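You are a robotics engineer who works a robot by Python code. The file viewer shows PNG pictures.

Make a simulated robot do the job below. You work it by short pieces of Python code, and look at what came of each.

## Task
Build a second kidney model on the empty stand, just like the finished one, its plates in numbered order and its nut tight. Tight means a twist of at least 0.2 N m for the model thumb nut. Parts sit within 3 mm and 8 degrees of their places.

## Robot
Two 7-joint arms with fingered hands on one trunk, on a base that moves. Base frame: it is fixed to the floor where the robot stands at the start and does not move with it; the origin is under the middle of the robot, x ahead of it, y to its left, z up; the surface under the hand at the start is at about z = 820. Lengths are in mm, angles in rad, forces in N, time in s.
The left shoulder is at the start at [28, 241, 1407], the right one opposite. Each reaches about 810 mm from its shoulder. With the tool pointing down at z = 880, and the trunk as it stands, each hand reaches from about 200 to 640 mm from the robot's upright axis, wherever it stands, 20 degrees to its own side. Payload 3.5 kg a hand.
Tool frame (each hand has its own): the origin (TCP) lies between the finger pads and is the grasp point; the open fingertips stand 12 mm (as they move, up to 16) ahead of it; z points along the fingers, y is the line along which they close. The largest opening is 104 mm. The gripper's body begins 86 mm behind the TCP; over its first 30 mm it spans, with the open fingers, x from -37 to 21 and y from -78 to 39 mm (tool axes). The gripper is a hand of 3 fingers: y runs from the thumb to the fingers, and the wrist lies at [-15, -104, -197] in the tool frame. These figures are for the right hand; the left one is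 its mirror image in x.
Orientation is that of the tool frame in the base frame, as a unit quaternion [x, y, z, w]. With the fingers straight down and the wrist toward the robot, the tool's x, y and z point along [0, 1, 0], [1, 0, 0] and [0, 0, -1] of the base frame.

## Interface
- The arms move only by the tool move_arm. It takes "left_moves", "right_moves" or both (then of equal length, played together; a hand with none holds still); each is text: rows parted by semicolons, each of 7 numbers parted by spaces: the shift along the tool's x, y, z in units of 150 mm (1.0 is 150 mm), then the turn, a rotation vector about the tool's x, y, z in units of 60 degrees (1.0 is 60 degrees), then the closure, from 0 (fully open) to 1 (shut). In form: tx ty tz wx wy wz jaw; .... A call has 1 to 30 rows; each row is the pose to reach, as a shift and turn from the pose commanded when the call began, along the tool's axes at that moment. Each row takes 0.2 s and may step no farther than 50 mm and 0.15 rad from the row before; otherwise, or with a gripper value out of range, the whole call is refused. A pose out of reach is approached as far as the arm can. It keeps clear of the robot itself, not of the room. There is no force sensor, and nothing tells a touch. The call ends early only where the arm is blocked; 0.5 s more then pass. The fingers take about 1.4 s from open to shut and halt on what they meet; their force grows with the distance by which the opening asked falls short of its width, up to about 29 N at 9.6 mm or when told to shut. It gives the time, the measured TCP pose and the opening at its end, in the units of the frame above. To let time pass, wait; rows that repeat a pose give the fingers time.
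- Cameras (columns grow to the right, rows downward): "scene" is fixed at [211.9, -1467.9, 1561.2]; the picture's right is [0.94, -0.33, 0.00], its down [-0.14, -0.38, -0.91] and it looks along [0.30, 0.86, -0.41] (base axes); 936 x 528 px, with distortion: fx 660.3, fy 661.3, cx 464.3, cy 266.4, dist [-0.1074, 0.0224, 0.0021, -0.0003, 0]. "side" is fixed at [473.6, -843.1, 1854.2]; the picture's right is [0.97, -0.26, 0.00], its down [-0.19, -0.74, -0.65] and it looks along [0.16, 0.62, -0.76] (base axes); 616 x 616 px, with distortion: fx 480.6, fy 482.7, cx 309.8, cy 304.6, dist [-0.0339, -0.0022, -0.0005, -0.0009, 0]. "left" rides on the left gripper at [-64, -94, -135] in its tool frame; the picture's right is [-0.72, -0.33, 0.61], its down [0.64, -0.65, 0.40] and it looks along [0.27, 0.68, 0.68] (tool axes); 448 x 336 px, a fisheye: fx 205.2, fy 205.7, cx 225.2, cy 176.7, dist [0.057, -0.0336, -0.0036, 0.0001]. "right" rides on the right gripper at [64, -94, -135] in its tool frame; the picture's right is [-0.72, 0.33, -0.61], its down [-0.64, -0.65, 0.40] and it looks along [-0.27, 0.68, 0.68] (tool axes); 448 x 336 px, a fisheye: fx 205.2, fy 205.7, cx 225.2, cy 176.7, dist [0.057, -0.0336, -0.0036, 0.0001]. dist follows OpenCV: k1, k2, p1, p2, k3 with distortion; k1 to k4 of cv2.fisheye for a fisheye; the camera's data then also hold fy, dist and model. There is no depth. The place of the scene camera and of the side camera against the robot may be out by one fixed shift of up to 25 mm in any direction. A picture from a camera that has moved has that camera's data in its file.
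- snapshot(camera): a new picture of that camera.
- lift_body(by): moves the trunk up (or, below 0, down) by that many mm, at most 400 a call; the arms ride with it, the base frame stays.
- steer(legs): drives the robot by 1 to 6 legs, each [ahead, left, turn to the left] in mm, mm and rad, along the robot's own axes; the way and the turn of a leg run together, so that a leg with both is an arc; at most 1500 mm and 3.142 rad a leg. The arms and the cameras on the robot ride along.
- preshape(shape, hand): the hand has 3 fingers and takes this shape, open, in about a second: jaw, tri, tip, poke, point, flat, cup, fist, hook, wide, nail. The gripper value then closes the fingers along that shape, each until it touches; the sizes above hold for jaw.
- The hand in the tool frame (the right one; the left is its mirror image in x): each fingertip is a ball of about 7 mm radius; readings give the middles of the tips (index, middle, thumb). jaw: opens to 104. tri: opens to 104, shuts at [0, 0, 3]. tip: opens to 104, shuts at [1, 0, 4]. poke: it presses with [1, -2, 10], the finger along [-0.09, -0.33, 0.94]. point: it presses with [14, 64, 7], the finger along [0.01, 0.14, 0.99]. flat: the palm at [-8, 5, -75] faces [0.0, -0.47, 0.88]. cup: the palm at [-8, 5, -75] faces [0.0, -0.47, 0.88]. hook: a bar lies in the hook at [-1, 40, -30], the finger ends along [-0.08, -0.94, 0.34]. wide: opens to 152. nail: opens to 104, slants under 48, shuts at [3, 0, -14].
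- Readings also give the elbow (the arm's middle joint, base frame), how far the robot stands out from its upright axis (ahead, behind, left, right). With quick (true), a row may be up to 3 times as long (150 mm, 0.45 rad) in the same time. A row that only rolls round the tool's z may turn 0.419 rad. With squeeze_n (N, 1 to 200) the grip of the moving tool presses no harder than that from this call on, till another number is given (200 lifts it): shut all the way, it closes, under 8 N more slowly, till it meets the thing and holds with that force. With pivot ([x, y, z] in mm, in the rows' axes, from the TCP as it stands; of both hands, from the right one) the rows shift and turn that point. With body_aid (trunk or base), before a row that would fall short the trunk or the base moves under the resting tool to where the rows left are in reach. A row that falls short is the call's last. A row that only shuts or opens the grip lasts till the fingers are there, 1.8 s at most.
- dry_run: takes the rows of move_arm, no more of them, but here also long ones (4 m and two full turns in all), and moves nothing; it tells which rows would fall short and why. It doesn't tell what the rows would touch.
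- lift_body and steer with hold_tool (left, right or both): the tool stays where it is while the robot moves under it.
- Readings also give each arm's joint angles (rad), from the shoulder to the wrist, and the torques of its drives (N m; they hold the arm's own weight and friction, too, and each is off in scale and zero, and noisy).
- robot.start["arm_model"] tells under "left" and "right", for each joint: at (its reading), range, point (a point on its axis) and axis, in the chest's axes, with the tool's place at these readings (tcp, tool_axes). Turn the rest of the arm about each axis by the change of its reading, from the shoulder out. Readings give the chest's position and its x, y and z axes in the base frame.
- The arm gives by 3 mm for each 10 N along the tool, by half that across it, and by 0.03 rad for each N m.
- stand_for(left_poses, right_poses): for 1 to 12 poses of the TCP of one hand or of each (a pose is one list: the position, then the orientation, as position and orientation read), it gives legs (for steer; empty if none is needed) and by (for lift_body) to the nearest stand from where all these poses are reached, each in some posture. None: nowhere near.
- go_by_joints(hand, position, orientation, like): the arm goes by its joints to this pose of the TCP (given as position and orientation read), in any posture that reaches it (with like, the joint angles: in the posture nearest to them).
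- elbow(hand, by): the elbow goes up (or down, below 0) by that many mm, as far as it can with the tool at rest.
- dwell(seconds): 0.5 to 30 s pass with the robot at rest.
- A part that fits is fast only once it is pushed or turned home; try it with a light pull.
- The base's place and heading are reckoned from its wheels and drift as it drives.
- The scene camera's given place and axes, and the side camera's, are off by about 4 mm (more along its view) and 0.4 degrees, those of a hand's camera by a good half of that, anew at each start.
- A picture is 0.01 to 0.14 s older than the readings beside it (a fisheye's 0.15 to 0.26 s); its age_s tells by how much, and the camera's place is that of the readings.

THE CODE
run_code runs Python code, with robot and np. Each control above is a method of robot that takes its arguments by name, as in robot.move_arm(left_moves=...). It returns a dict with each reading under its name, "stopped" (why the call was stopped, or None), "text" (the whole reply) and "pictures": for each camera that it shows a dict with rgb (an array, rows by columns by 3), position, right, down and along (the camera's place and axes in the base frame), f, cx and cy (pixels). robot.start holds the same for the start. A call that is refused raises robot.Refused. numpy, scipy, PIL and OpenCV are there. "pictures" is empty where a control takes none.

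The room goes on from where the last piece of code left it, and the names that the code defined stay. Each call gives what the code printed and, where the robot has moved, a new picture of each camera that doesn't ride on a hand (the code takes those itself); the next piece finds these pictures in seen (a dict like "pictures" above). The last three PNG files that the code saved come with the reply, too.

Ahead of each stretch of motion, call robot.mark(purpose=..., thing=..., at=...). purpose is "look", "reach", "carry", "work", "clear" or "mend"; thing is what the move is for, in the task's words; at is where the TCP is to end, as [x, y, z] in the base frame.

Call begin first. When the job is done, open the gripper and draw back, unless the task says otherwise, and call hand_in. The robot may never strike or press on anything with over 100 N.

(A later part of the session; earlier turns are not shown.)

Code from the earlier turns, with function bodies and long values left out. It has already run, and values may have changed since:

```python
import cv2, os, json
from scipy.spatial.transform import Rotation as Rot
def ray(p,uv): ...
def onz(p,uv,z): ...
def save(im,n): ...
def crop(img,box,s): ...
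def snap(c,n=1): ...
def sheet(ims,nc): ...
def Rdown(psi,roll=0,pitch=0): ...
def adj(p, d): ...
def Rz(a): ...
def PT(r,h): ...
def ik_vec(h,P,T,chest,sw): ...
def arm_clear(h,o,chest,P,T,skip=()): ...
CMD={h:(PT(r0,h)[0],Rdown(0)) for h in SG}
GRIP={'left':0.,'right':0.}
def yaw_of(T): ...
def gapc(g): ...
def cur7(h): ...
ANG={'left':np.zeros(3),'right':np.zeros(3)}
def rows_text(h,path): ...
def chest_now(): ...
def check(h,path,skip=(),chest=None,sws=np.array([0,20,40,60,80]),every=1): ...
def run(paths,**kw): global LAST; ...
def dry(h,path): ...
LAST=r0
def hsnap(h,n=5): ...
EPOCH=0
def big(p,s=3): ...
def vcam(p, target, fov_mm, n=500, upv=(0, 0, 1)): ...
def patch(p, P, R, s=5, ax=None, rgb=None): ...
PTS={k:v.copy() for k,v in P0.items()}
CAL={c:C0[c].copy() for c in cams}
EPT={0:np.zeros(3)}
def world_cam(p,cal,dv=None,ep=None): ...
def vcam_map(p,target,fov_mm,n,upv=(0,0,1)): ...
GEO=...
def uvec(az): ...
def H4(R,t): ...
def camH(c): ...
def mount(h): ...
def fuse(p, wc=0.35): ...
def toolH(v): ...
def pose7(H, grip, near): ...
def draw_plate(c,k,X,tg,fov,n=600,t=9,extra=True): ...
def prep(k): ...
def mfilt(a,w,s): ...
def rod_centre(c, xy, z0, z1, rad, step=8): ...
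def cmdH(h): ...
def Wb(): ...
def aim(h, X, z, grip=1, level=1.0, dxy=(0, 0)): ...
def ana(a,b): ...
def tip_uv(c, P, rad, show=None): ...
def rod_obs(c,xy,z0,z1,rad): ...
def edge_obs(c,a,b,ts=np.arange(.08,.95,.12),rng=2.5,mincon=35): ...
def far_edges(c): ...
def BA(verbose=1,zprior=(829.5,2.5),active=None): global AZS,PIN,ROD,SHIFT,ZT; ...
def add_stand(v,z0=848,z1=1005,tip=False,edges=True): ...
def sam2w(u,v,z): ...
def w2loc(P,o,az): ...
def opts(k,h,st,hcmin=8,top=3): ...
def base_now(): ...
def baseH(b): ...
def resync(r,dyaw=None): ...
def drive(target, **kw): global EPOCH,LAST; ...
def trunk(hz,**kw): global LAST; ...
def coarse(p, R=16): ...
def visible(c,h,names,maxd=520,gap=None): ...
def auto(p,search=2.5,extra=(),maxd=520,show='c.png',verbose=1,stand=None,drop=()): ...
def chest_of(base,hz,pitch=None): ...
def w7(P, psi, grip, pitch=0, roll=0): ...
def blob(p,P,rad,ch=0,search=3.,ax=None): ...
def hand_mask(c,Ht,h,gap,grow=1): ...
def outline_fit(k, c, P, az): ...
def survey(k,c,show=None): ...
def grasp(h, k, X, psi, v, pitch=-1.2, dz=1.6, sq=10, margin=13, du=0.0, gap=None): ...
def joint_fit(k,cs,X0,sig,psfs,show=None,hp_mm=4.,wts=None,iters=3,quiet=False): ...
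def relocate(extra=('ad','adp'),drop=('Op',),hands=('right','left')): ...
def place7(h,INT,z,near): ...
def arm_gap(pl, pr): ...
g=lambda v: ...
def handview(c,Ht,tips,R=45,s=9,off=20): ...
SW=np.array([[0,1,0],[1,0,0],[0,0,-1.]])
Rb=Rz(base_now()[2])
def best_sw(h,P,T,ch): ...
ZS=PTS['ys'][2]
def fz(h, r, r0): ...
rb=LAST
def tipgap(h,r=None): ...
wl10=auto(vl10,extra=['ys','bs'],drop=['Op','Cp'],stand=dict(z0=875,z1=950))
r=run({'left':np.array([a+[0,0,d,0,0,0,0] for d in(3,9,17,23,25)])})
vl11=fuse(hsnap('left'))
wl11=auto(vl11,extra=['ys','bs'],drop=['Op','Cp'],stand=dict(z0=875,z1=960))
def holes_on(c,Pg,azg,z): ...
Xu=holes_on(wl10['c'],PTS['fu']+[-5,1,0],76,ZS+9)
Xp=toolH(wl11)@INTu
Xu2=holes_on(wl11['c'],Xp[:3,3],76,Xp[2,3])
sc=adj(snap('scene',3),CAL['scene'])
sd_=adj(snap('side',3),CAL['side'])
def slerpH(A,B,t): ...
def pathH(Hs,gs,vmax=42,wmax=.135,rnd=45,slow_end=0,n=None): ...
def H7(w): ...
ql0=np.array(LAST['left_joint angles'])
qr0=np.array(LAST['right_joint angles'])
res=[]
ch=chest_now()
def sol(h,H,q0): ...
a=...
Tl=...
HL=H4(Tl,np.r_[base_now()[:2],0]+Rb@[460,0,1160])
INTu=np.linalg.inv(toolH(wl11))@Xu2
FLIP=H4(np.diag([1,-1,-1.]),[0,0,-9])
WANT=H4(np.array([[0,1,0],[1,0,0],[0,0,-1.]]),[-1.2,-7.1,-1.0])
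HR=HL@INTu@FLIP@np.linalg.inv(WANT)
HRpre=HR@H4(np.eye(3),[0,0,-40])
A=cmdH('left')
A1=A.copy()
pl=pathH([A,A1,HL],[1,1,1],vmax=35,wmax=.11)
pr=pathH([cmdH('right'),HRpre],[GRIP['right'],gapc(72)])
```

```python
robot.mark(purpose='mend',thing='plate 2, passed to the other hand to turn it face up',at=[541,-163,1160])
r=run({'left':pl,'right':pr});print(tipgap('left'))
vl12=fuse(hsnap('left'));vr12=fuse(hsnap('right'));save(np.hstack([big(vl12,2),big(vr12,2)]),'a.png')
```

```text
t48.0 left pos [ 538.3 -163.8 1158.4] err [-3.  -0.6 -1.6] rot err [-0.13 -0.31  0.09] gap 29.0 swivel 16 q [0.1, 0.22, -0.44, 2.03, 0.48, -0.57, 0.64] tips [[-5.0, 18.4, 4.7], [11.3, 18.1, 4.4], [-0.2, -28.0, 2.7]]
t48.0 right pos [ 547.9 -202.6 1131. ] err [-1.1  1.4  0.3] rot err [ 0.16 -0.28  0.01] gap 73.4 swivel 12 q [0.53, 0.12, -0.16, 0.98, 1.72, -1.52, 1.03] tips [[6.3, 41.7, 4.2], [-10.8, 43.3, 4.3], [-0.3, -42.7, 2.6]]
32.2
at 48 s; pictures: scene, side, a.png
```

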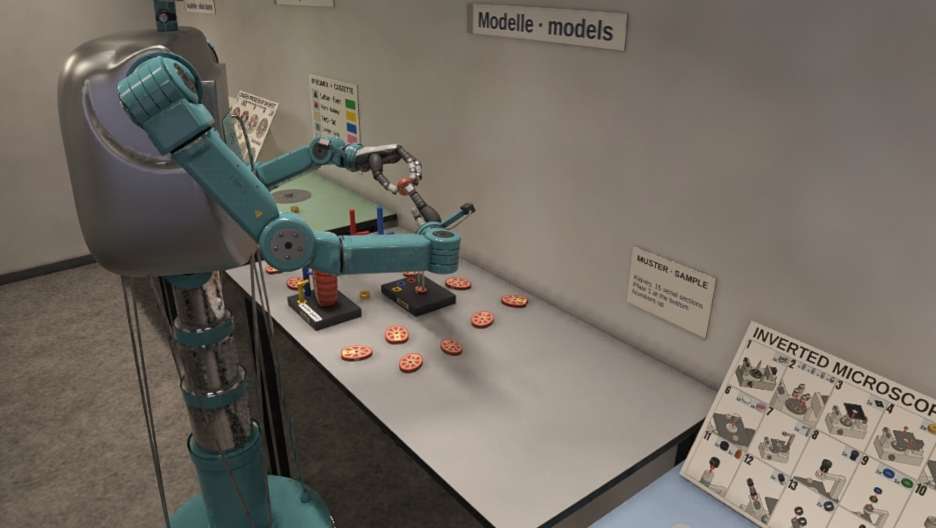

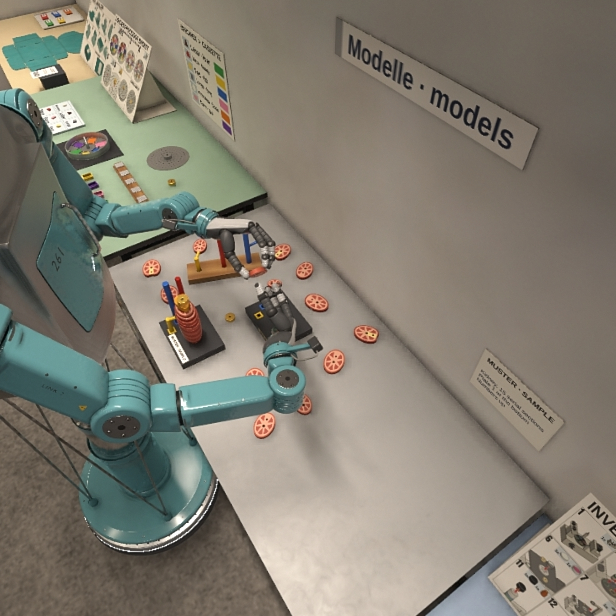

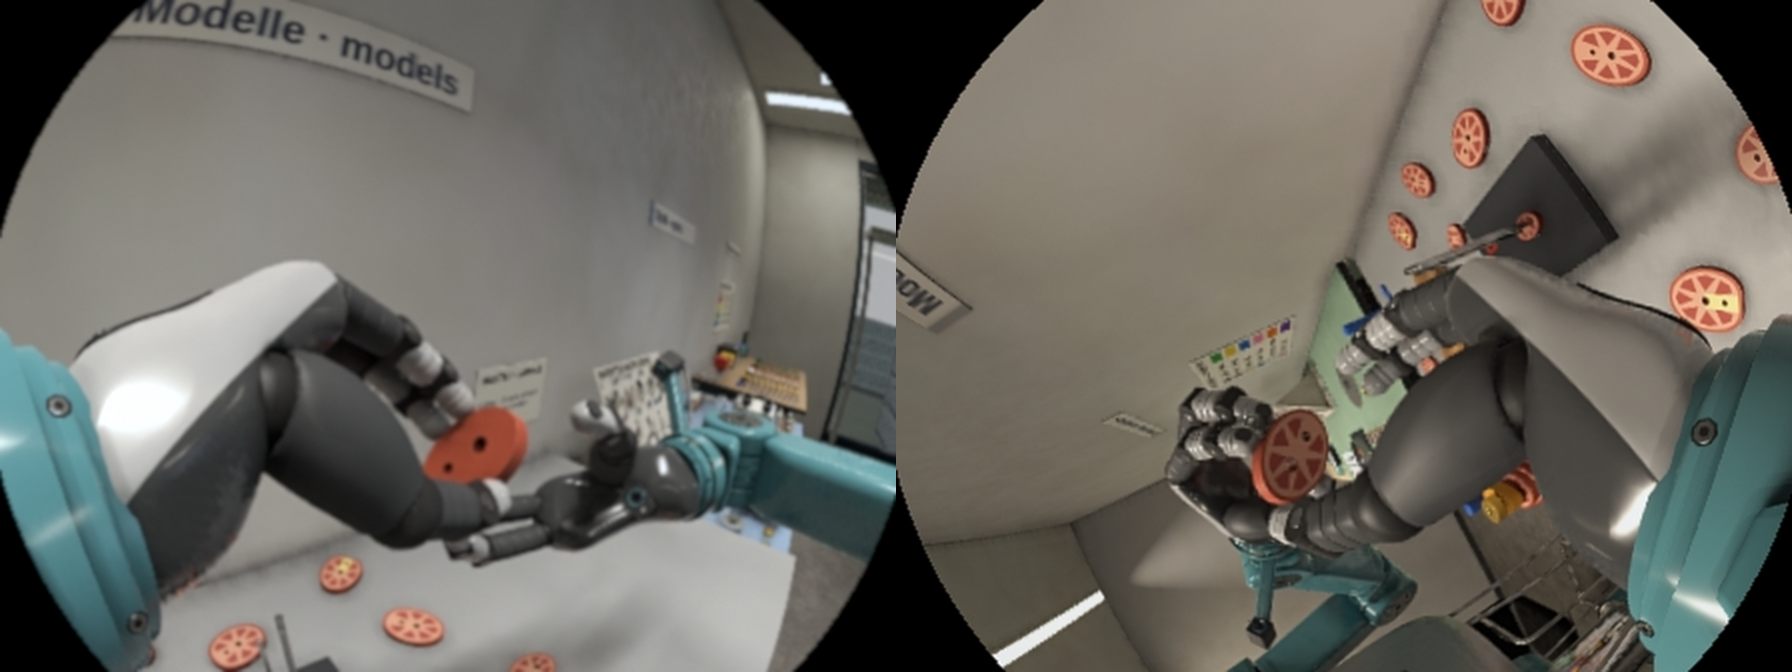

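```python
wr12=auto(vr12,drop=['Op'],maxd=560)
cl=world_cam(vl12,CAL['left'],None,EPT[EPOCH]);Hl=Wb()@vl12['tool']
Xg=Hl@INTu
axu=Xg[:3,:2].T
def onplane(c,uv,X):
    v=ray(c,uv);return c['position']+v*((X[:3,3]-c['position'])@X[:3,2])/(v@X[:3,2])
uvm=blob(cl,Xg[:3,3],3.5,search=5,ax=axu)[0];uvp=blob(cl,(Xg@[18,0,0,1])[:3],2.5,search=5,ax=axu)[0]
print('in left hand',[(np.linalg.inv(Xg)@np.r_[onplane(cl,u,Xg),1])[:3].round(2) for u in(uvm,uvp)])
Xg=Xg@H4(np.eye(3),(np.linalg.inv(Xg)@np.r_[onplane(cl,uvm,Xg),1])[:3])@FLIP
sh=[];Xa=joint_fit('F',[wr12['c']],Xg,(4,4,0,.03,.03,.1),[.7],show=sh);Xb=joint_fit('F',[wr12['c']],Xa,(2,2,3,.05,.05,.1),[.7])
def hv(c,Ht,tips,tg,R=45,s=9):
    im=vcam(c,tg,2*R,2*R*s).copy();f,_=vcam_map(c,tg,2*R,2*R*s)
    for t in tips:
        P=Ht[:3,:3]@t+Ht[:3,3];cv2.circle(im,tuple(np.round(f(P)).astype(int)),int(7*s*np.linalg.norm(tg-c['position'])/np.linalg.norm(P-c['position'])),(0,255,0),1,cv2.LINE_AA)
    return im
sd_=adj(snap('side',3),CAL['side'])
save(sheet([vcam(wr12['c'],Xa[:3,3],90,810),draw_plate(wr12['c'],'F',Xa,Xa[:3,3],90,810,extra=False),hv(sd_,Hl,LAST['left_fingertips'],Xa[:3,3]),draw_plate(sd_,'F',Xa,Xa[:3,3],90,810,extra=False)],2),'a.png')
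```

```text
ZT 829.39+-0.61 rms 0.49 rod [ 596.36  -79.77 1004.71] az 107.8 sp 18.03 stand z 844.02 cal {'l': [2.5, -1.4, 4.4], 'r': [0.1, 0.9, -0.0]}
25 right dv [-0.09  0.51  0.22] [0.1  0.   0.08] n 3 0 0 rms 0.32 {}
epochs {1: ([0.1, -1.8], 0.17), 2: ([0.7, -2.4], 0.04)}
in left hand [array([-1.7,  0.6, -0. ]), array([16.33,  0.52, -0.  ])]
shift [ 3.31 -0.85  0.  ] +- [0.05 0.05 0.  ] turn [ 2.1   1.8  -1.45] +- [0.57 0.43 0.27] rms [(914, 1.02)]
shift [-1.57  1.14  2.75] +- [0.49 0.36 0.84] turn [ 0.8   1.24 -0.26] +- [0.58 0.54 0.29] rms [(925, 1.01)]
at 48 s; pictures: c.png, a.png
```

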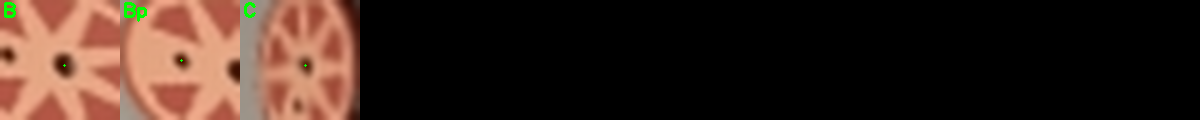

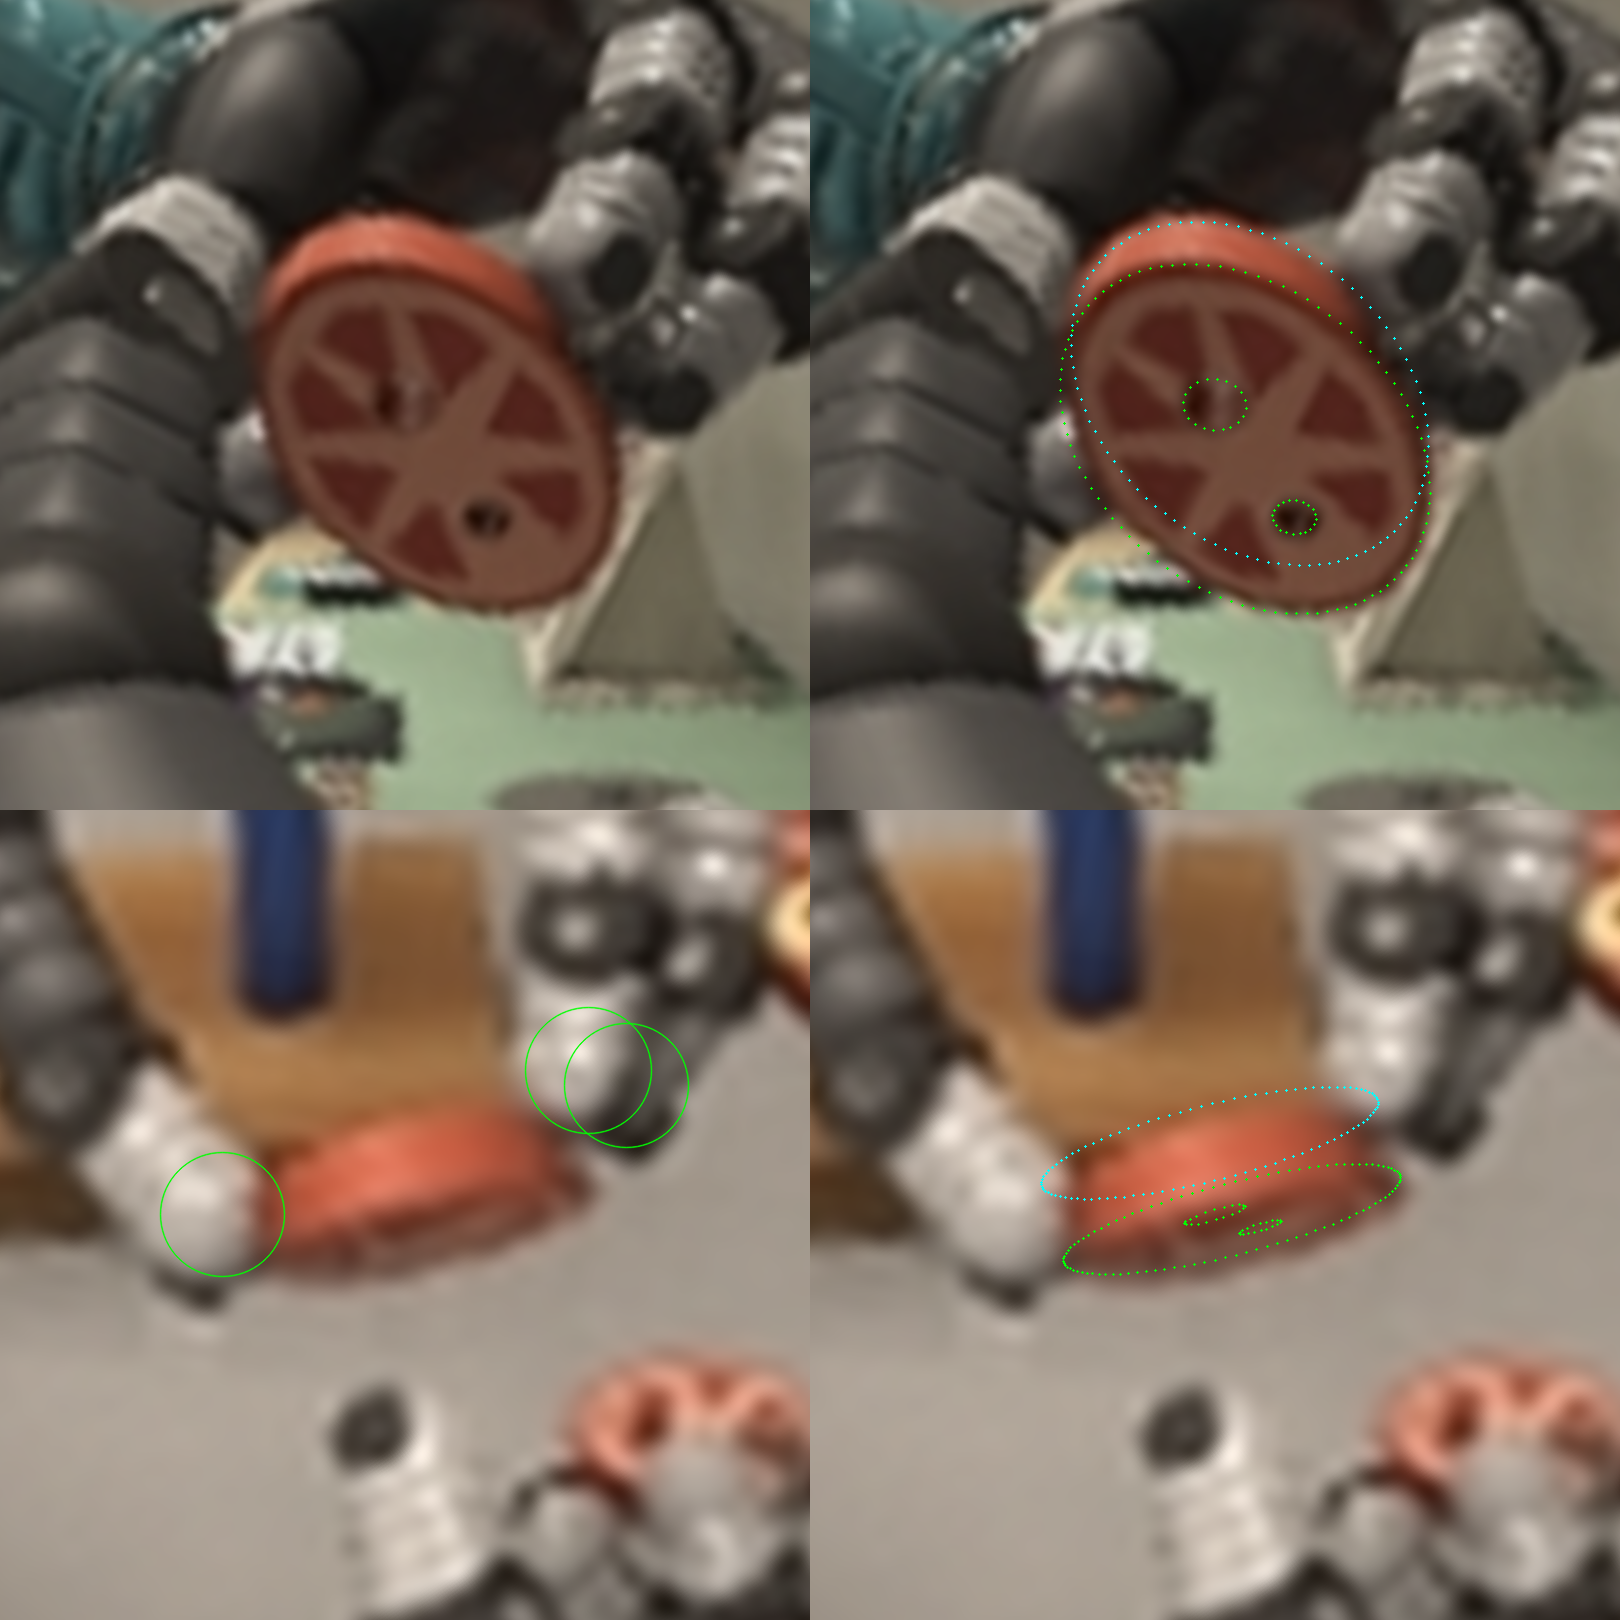

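```python
Hl=Wb()@vl12['tool'];Hr=toolH(wr12);sc=adj(snap('scene',3),CAL['scene']);sd_=adj(snap('side',3),CAL['side'])
print('plate in left tool',(np.linalg.inv(Hl)@Xa).round(3))
def toolplane(c,Ht,x,R=50,s=9,tips=None):
    im,U,V,_=patch(c,(Ht@[x,0,-5,1])[:3],R,s,[Ht[:3,1],Ht[:3,2]]);im=np.clip(im,0,255).astype(np.uint8).copy()
    for z in range(-10,21,5):
        y=int((z+5+R)*s);im[y,::10]=(0,255,0);cv2.putText(im,str(z),(2,y),0,.45,(0,255,0))
    for t in tips or []: cv2.circle(im,(int((t[1]+R)*s),int((t[2]+5+R)*s)),7*s,(255,255,0),1,cv2.LINE_AA)
    d=Ht[:3,:3].T@(c['position']-Ht[:3,3]);print('view from',(d/np.linalg.norm(d)).round(2));return im[150:750]
cl=world_cam(vl12,CAL['left'],None,EPT[EPOCH])
tl,tr=LAST['left_fingertips'],LAST['right_fingertips']
save(sheet([toolplane(sd_,Hl,0,tips=tl[2:]),toolplane(sd_,Hl,-5,tips=tl[:1]),toolplane(cl,Hr,0,62,7,tips=tr[2:]),toolplane(cl,Hr,6,62,7,tips=tr[:1])],2),'a.png')
save(sheet([vcam(cl,Hr[:3,3],130,800),vcam(sd_,Hr[:3,3],130,800)],2),'b.png')
```

```text
plate in left tool [[ 1.0000e+00  1.2000e-02  2.8000e-02 -3.1790e+00]
 [-1.0000e-02  9.9800e-01 -6.7000e-02 -7.3180e+00]
 [-2.9000e-02  6.6000e-02  9.9700e-01  1.1414e+01]
 [ 0.0000e+00  0.0000e+00  0.0000e+00  1.0000e+00]]
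view from [-0.95  0.24  0.21]
view from [-0.95  0.24  0.21]
view from [-0.44 -0.33  0.84]
view from [-0.44 -0.33  0.84]
at 48 s; pictures: a.png, b.png
```

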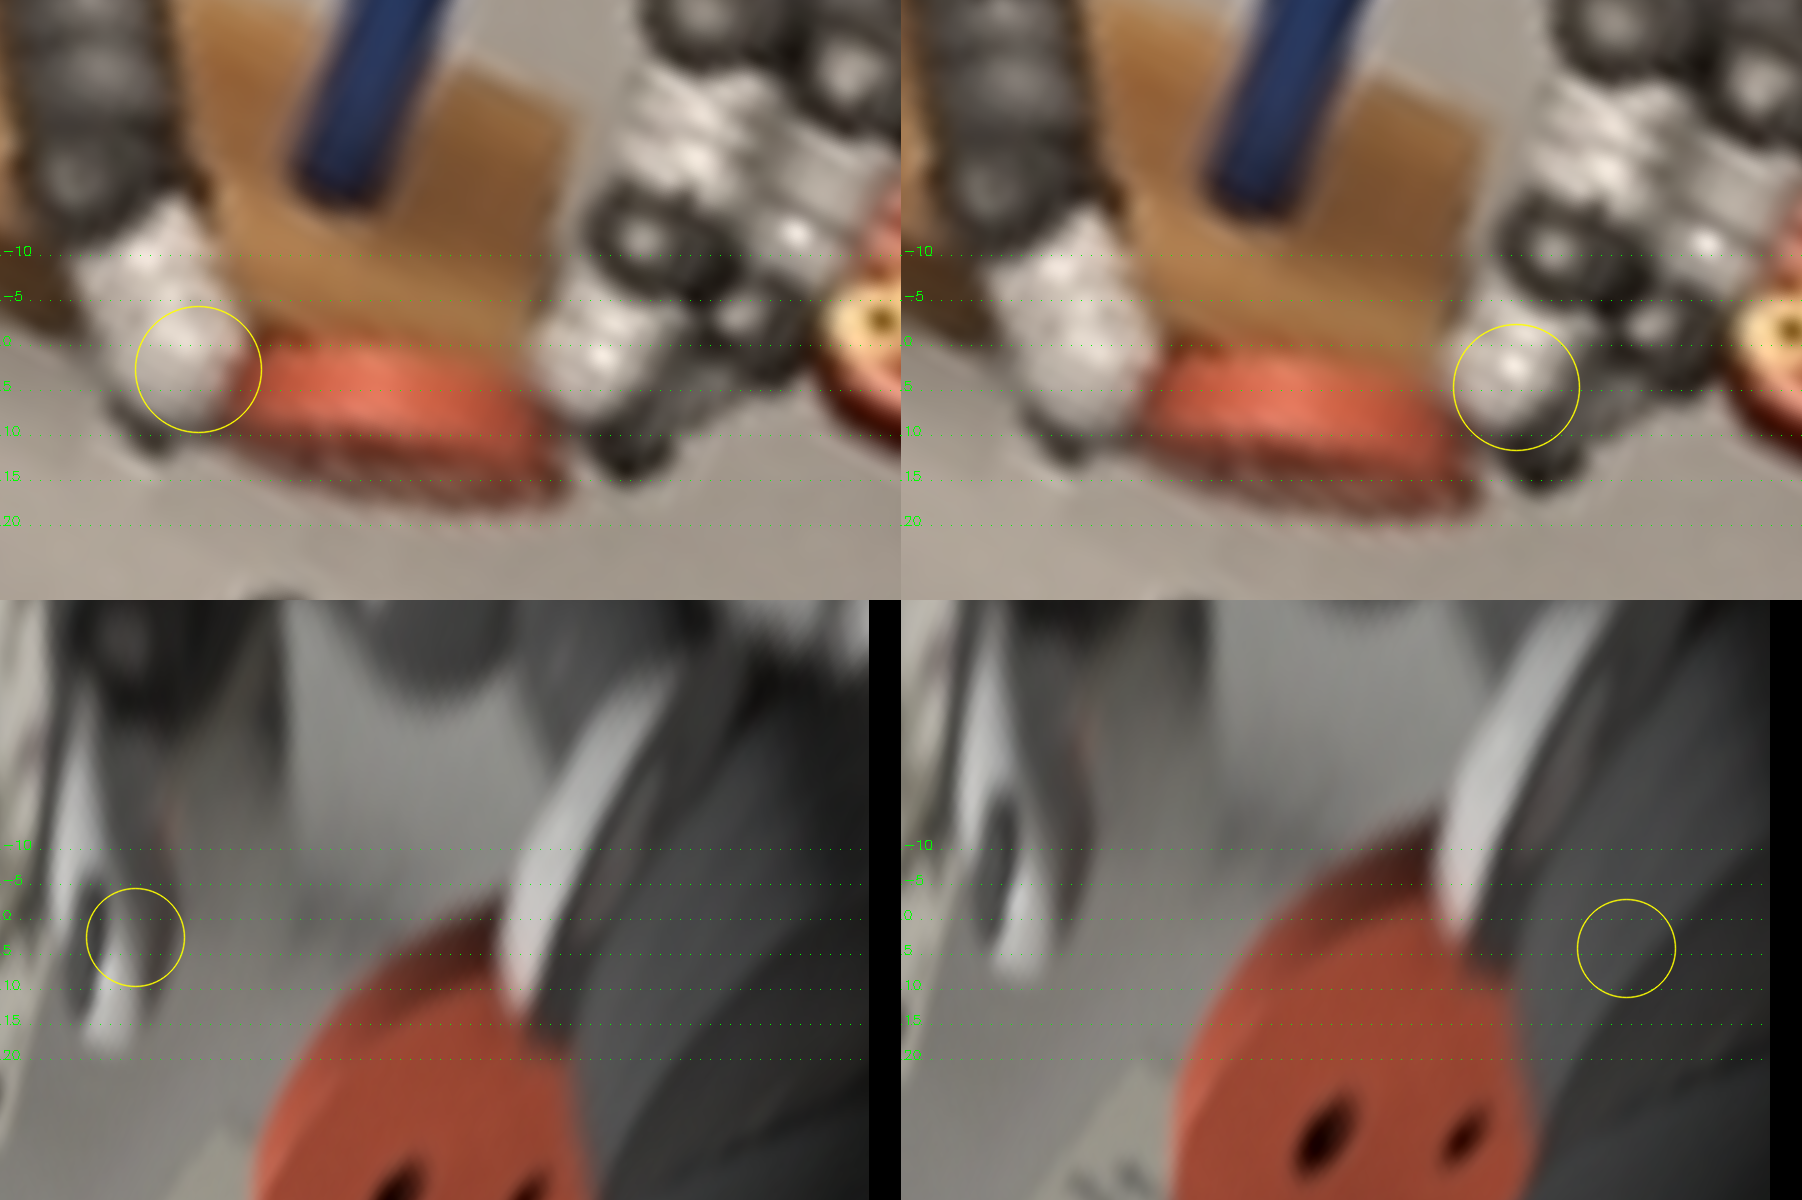

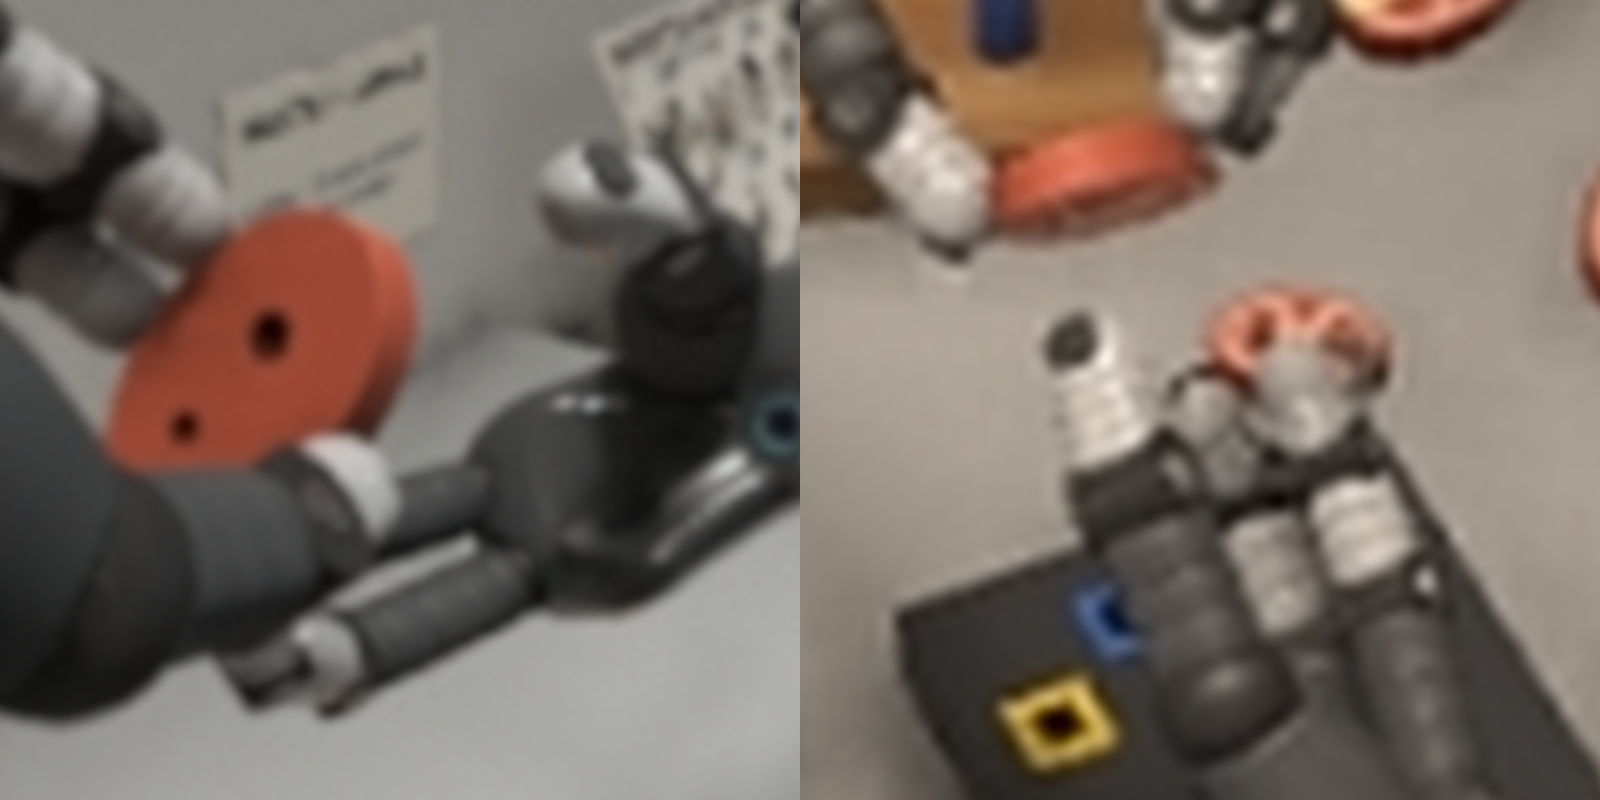

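```python
import inspect, types
np.set_printoptions(suppress=True,precision=3,linewidth=160)
for n in ['Xa','Xb','WANT','HL','HR','HRpre']:
    print(n);print(globals()[n])
print(GEO);print(CMD,ANG,GRIP)
```

```text
Xa
[[   0.346    0.918    0.194  535.048]
 [   0.578   -0.045   -0.815 -176.969]
 [  -0.739    0.394   -0.547 1152.683]
 [   0.       0.       0.       1.   ]]
Xb
[[   0.337    0.922    0.189  536.089]
 [   0.596   -0.054   -0.801 -180.168]
 [  -0.729    0.383   -0.568 1152.794]
 [   0.       0.       0.       1.   ]]
WANT
[[ 0.   1.   0.  -1.2]
 [ 1.   0.   0.  -7.1]
 [ 0.   0.  -1.  -1. ]
 [ 0.   0.   0.   1. ]]
HL
[[   0.36     0.901    0.241  541.268]
 [   0.555    0.001   -0.832 -163.197]
 [  -0.75     0.433   -0.5   1160.   ]
 [   0.       0.       0.       1.   ]]
HR
[[   0.903    0.373   -0.212  540.508]
 [  -0.032    0.552    0.833 -170.686]
 [   0.428   -0.746    0.51  1151.059]
 [   0.       0.       0.       1.   ]]
HRpre
[[   0.903    0.373   -0.212  549.001]
 [  -0.032    0.552    0.833 -204.023]
 [   0.428   -0.746    0.51  1130.651]
 [   0.       0.       0.       1.   ]]
{'L': (35.5, 24.5, 9.0, 0), 'F': (51.6, 37.8, 7.1, 0), 'M': (np.float64(59.85595504517694), np.float64(43.47408247019979), np.float64(5.665428036530362), np.float64(0.0)), 'J': (66, 47, 4.8, 0), 'N': (68, 50, 1, 0), 'K': (np.float64(70.77598831392754), np.float64(50.759798938668254), np.float64(1.4916201554977766), np.float64(5.165082903896132)), 'A': (72, 52, 1, 5), 'E': (73, 52, 1, 7), 'O': (74, 53, 1, 6), 'I': (np.float64(75.19700173796781), np.float64(53.76375362926323), np.float64(1.5647813683506464), np.float64(4.904667928297367)), 'C': (72, 52, 1.8, 0), 'B': (71.5, 51, 4.2, 0), 'D': (66, 47, 5.3, 0), 'H': (60, 42, 7.2, 0), 'G': (41, 30, 7.7, 0), 'Fu': (np.float64(51.60147819480927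), np.float64(37.81806205988952), np.float64(7.770167150427728), np.float64(0.0))}
{'left': (array([ 541.268, -163.197, 1160.   ]), array([[ 0.36 ,  0.901,  0.241],
       [ 0.555,  0.001, -0.832],
       [-0.75 ,  0.433, -0.5  ]])), 'right': (array([ 549.001, -204.023, 1130.651]), array([[ 0.903,  0.373, -0.212],
       [-0.032,  0.552,  0.833],
       [ 0.428, -0.746,  0.51 ]]))} {'left': array([-32.945, -48.59 , -40.893]), 'right': array([-92.036,  25.358, 124.374])} {'left': np.float64(1.0), 'right': np.float64(0.3076923076923077)}
at 48 s; pictures: none, as the robot has not moved
```

```python
print(LAST['text'])
a=snap('side',3);b=snap('scene',3)
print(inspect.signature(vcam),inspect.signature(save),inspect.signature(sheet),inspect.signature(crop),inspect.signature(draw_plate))
pr=hsnap('right');pl=hsnap('left')
from PIL import Image
Image.fromarray(np.hstack([cv2.resize(pl['rgb'],None,fx=2,fy=2,interpolation=cv2.INTER_CUBIC),cv2.resize(pr['rgb'],None,fx=2,fy=2,interpolation=cv2.INTER_CUBIC)])).save('a.png')
Image.fromarray(cv2.resize(a['rgb'],None,fx=2,fy=2,interpolation=cv2.INTER_CUBIC)).save('b.png')
Image.fromarray(cv2.resize(b['rgb'],None,fx=2,fy=2,interpolation=cv2.INTER_CUBIC)).save('c.png')
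```

```text
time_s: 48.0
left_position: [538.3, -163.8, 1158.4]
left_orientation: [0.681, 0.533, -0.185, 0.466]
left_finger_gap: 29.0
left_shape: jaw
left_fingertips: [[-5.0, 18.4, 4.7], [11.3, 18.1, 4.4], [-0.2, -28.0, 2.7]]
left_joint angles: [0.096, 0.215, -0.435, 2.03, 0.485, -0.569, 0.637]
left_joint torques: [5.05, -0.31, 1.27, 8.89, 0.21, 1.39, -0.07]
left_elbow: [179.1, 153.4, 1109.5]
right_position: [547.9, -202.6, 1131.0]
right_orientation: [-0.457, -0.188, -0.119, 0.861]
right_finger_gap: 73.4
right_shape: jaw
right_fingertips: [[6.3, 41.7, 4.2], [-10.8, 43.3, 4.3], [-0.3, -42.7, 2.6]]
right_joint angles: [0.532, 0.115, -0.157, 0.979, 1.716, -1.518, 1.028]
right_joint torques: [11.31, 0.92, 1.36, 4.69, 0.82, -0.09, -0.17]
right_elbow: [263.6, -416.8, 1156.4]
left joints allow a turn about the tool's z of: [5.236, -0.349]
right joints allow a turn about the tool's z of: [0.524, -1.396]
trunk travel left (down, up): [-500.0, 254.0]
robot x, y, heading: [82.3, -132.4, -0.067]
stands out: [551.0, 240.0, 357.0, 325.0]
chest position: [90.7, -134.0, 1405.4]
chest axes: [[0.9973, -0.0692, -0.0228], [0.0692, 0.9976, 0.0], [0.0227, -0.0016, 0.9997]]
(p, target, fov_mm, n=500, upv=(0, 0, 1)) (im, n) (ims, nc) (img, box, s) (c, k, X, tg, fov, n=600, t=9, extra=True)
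at 48 s; pictures: a.png, b.png, c.png
```

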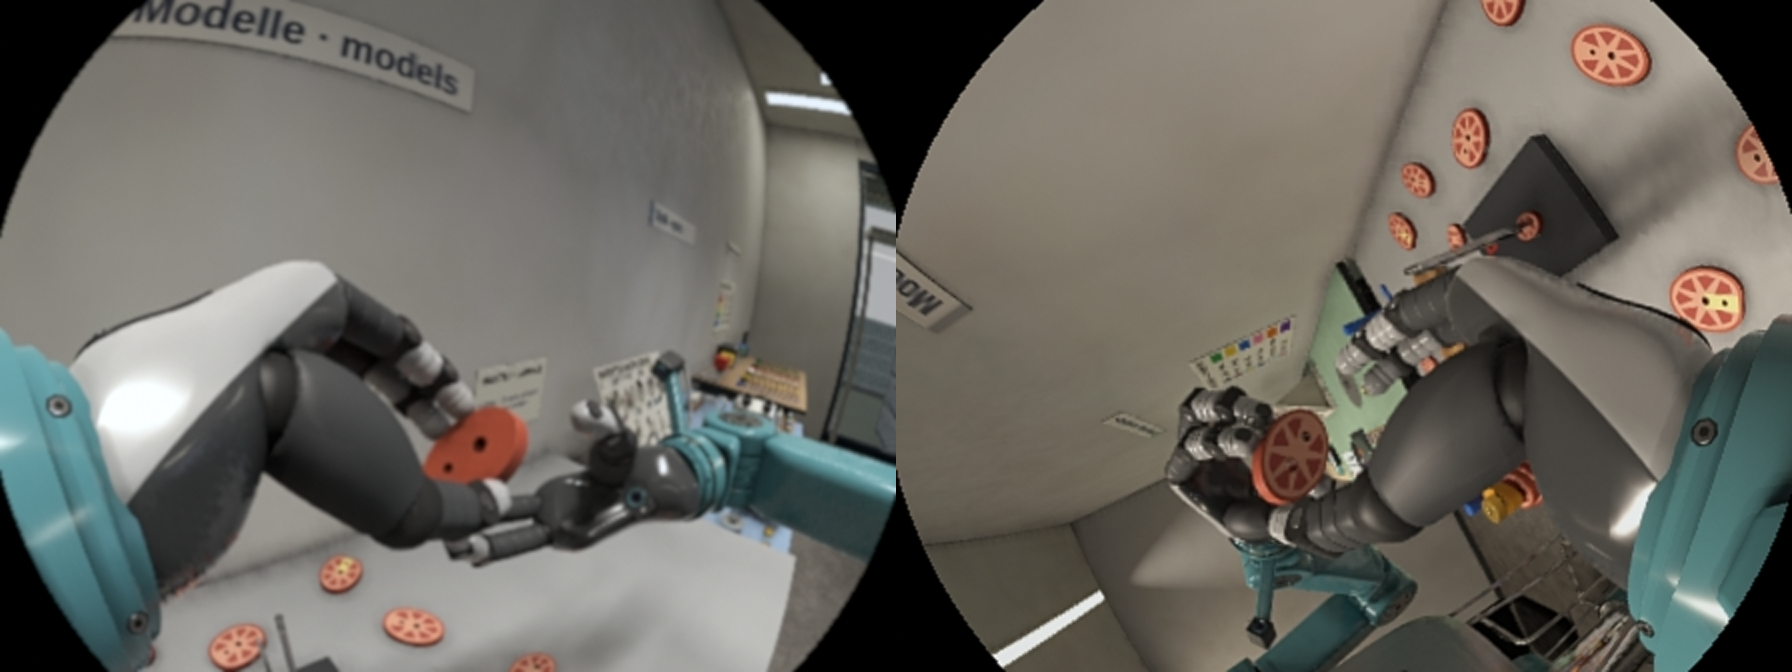

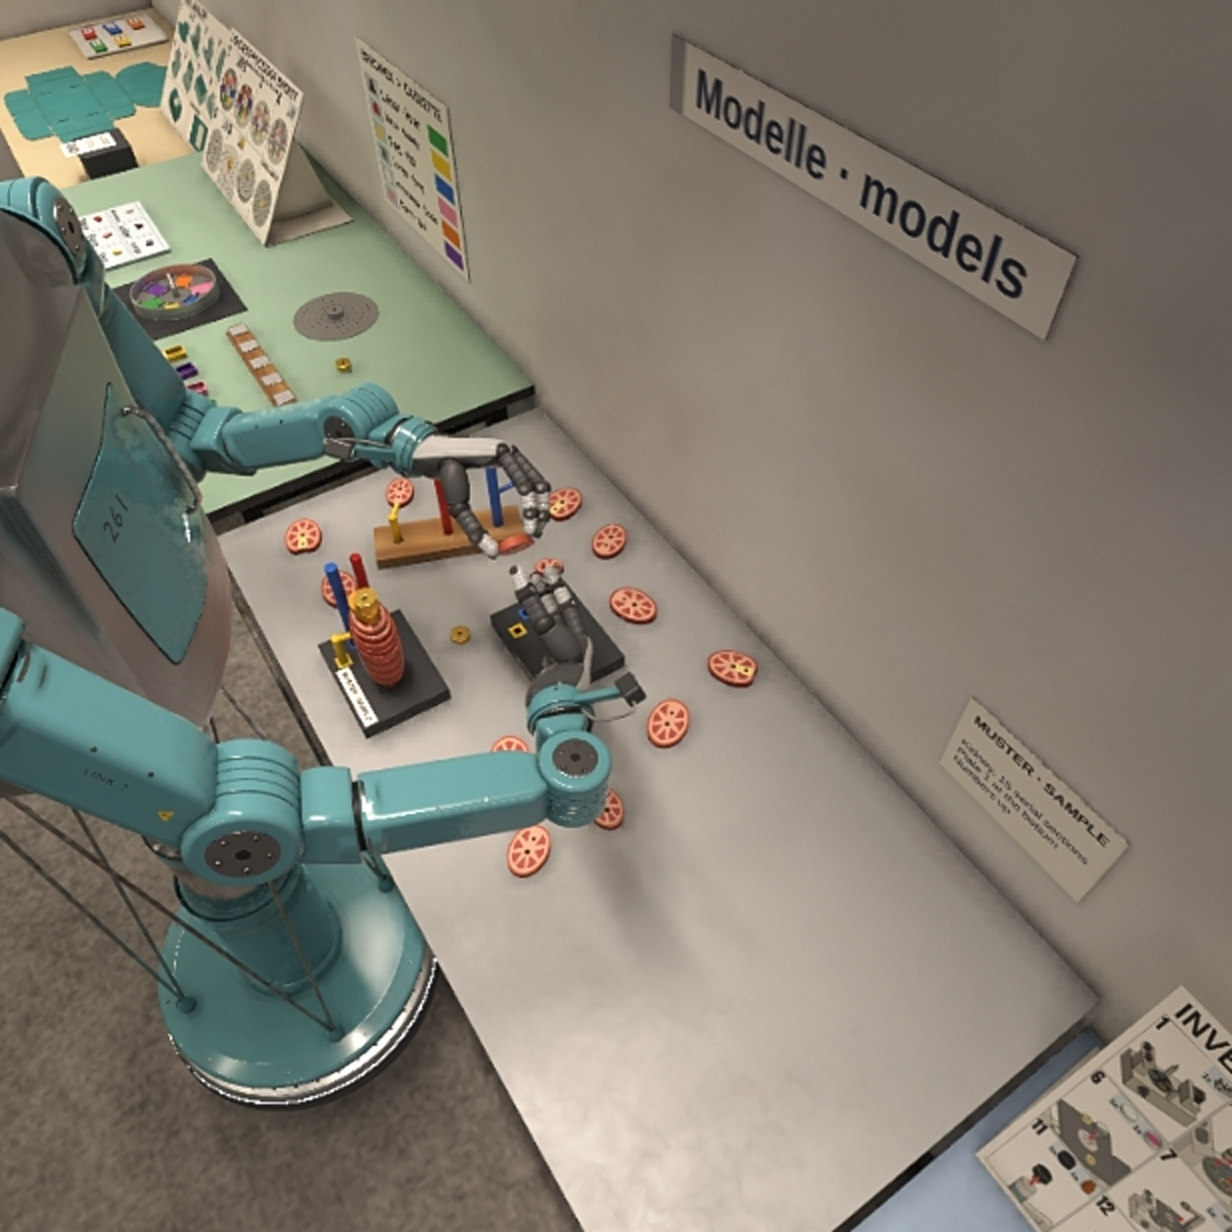

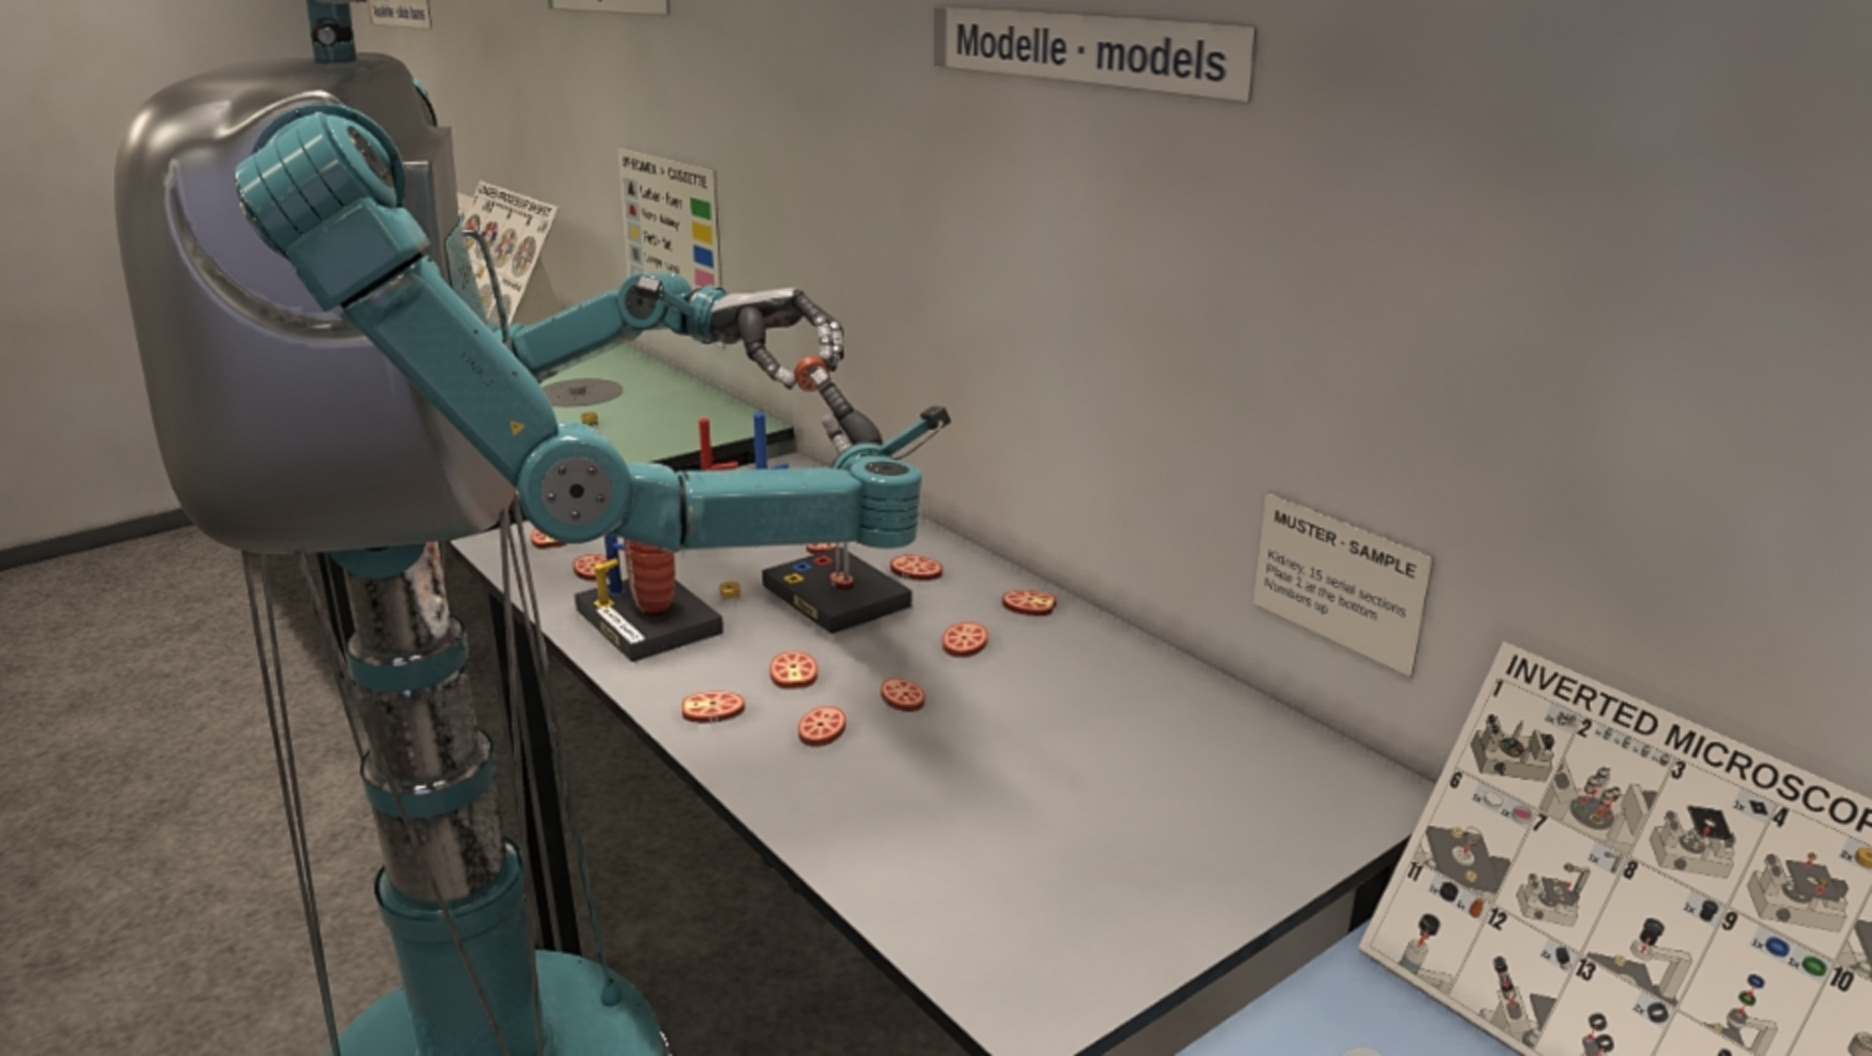

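```python
inv=np.linalg.inv
Xh=Xa.copy();Xh[:3,3]=Xa[:3,3]+.4*(Xb[:3,3]-Xa[:3,3]);Xh[:3,:3]=Rot.from_matrix([Xa[:3,:3],Xb[:3,:3]]).mean().as_matrix()
TH=toolH(wr12);print(TH, Wb()@cmdH('right'))
INT=inv(TH)@Xh;print(INT)
D=INT@inv(WANT);print(D,np.degrees(Rot.from_matrix(D[:3,:3]).as_rotvec()))
HR2=cmdH('right')@D;print(HR2)
# left tips in the new right tool frame
Hl_=Wb()@H4(*PT(LAST,'left')[::-1]);tl=np.c_[np.array(LAST['left_fingertips']),np.ones(3)]
print((inv(TH@D)@Hl_@tl.T).T)
print('left tips in plate',(inv(Xh)@Hl_@tl.T).T)
pth=pathH([cmdH('right'),HR2],[GRIP['right'],gapc(68)],slow_end=3,n=5);print(pth);dry('right',pth)
```

```text
[[   0.902    0.375   -0.216  549.257]
 [  -0.032    0.555    0.831 -205.107]
 [   0.431   -0.742    0.513 1131.861]
 [   0.       0.       0.       1.   ]] [[   0.903    0.373   -0.213  549.813]
 [  -0.031    0.552    0.833 -205.981]
 [   0.428   -0.746    0.51  1130.651]
 [   0.       0.       0.       1.   ]]
[[-0.028  0.999 -0.042 -4.29 ]
 [ 0.999  0.029  0.037 -5.743]
 [ 0.038 -0.041 -0.998 35.995]
 [ 0.     0.     0.     1.   ]]
[[ 0.999 -0.028  0.042 -3.245]
 [ 0.029  0.999 -0.037  1.348]
 [-0.041  0.038  0.998 37.213]
 [ 0.     0.     0.     1.   ]] [2.139 2.376 1.626]
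[[   0.922    0.34    -0.188  538.672]
 [  -0.05     0.584    0.811 -172.161]
 [   0.385   -0.737    0.555 1147.242]
 [   0.       0.       0.       1.   ]]
[[ 22.333  -8.104   8.447   1.   ]
 [ 22.255   8.198   8.084   1.   ]
 [-24.01   -2.67    6.773   1.   ]]
left tips in plate [[ -1.004  23.533  -9.447   1.   ]
 [ 15.298  23.455  -9.084   1.   ]
 [  4.43  -22.81   -7.773   1.   ]]
[[ 547.415 -199.131 1133.199  -92.211   24.945  124.777    0.314]
 [ 544.442 -189.957 1137.975  -92.529   24.169  125.526    0.325]
 [ 541.071 -179.561 1143.389  -92.875   23.284  126.363    0.337]
 [ 539.148 -173.628 1146.478  -93.065   22.777  126.835    0.344]
 [ 538.672 -172.161 1147.242  -93.111   22.652  126.952    0.346]]
every row is in reach
right fingertips at the last pose, as now bent (base frame): [[558.0, -143.0, 1122.0], [542.0, -142.0, 1115.0], [523.0, -194.0, 1182.0]]
at 48 s; pictures: scene, side
```

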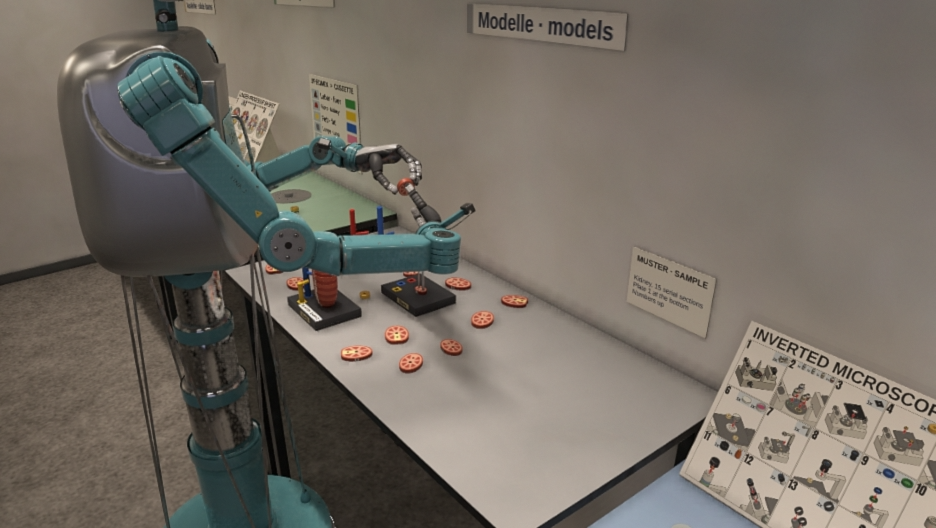

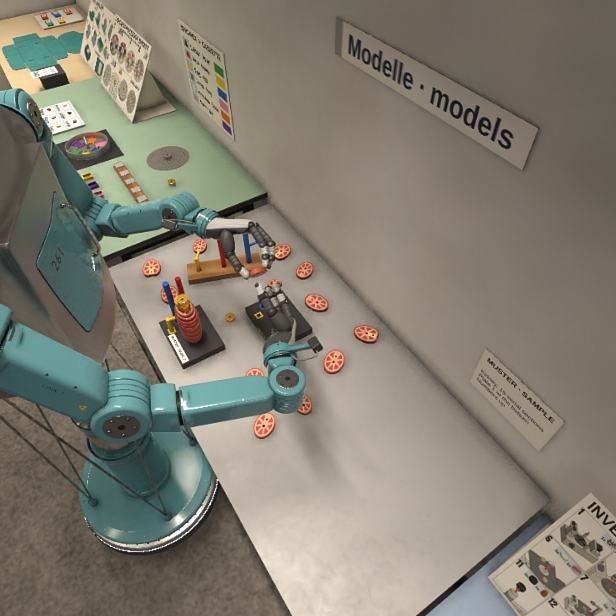

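```python
robot.mark(purpose='mend',thing='plate 2',at=[float(v) for v in HR2[:3,3]])
r=run({'right':pth})
pr13=fuse(hsnap('right'),.15);pl13=fuse(hsnap('left'),.15)
c13=world_cam(pr13,CAL['right'],None,EPT[EPOCH]);cl13=world_cam(pl13,CAL['left'],None,EPT[EPOCH])
T13=camH(c13)@inv(camH(adj(pr13,CAL['right'])))@pr13['tool']
sh=[]
X13=joint_fit('F',[c13],Xh,[3,3,3,.06,.06,.1],[.6],show=sh)
print(inv(T13)@X13)
tg=(Xh@[7,0,-4,1])[:3]
s_=snap('side',3)
save(sheet([draw_plate(c13,'F',X13,tg,110,600,extra=False),vcam(c13,tg,110,600),draw_plate(cl13,'F',Xh,tg,110,600,extra=False),vcam(cl13,tg,110,600)],2),'a.png')
```

```text
t49.4 right pos [ 539.1 -171.4 1148.8] err [0.4 0.8 1.6] rot err [-0.1  -0.41 -0.01] gap 69.9 swivel 15 q [0.48, 0.12, -0.26, 1.12, 1.79, -1.41, 1.13] tips [[5.7, 41.5, 3.9], [-11.5, 40.2, 3.4], [-0.5, -42.2, 2.6]]
shift [-1.74  1.17  2.37] +- [0.38 0.27 0.57] turn [-0.42  0.05  0.35] +- [0.43 0.4  0.23] rms [(1247, 1.19)]
[[ 0.004  1.     0.005 -1.157]
 [ 1.    -0.004  0.006 -8.899]
 [ 0.006  0.005 -1.    -3.543]
 [ 0.     0.     0.     1.   ]]
at 49 s; pictures: scene, side, a.png
```

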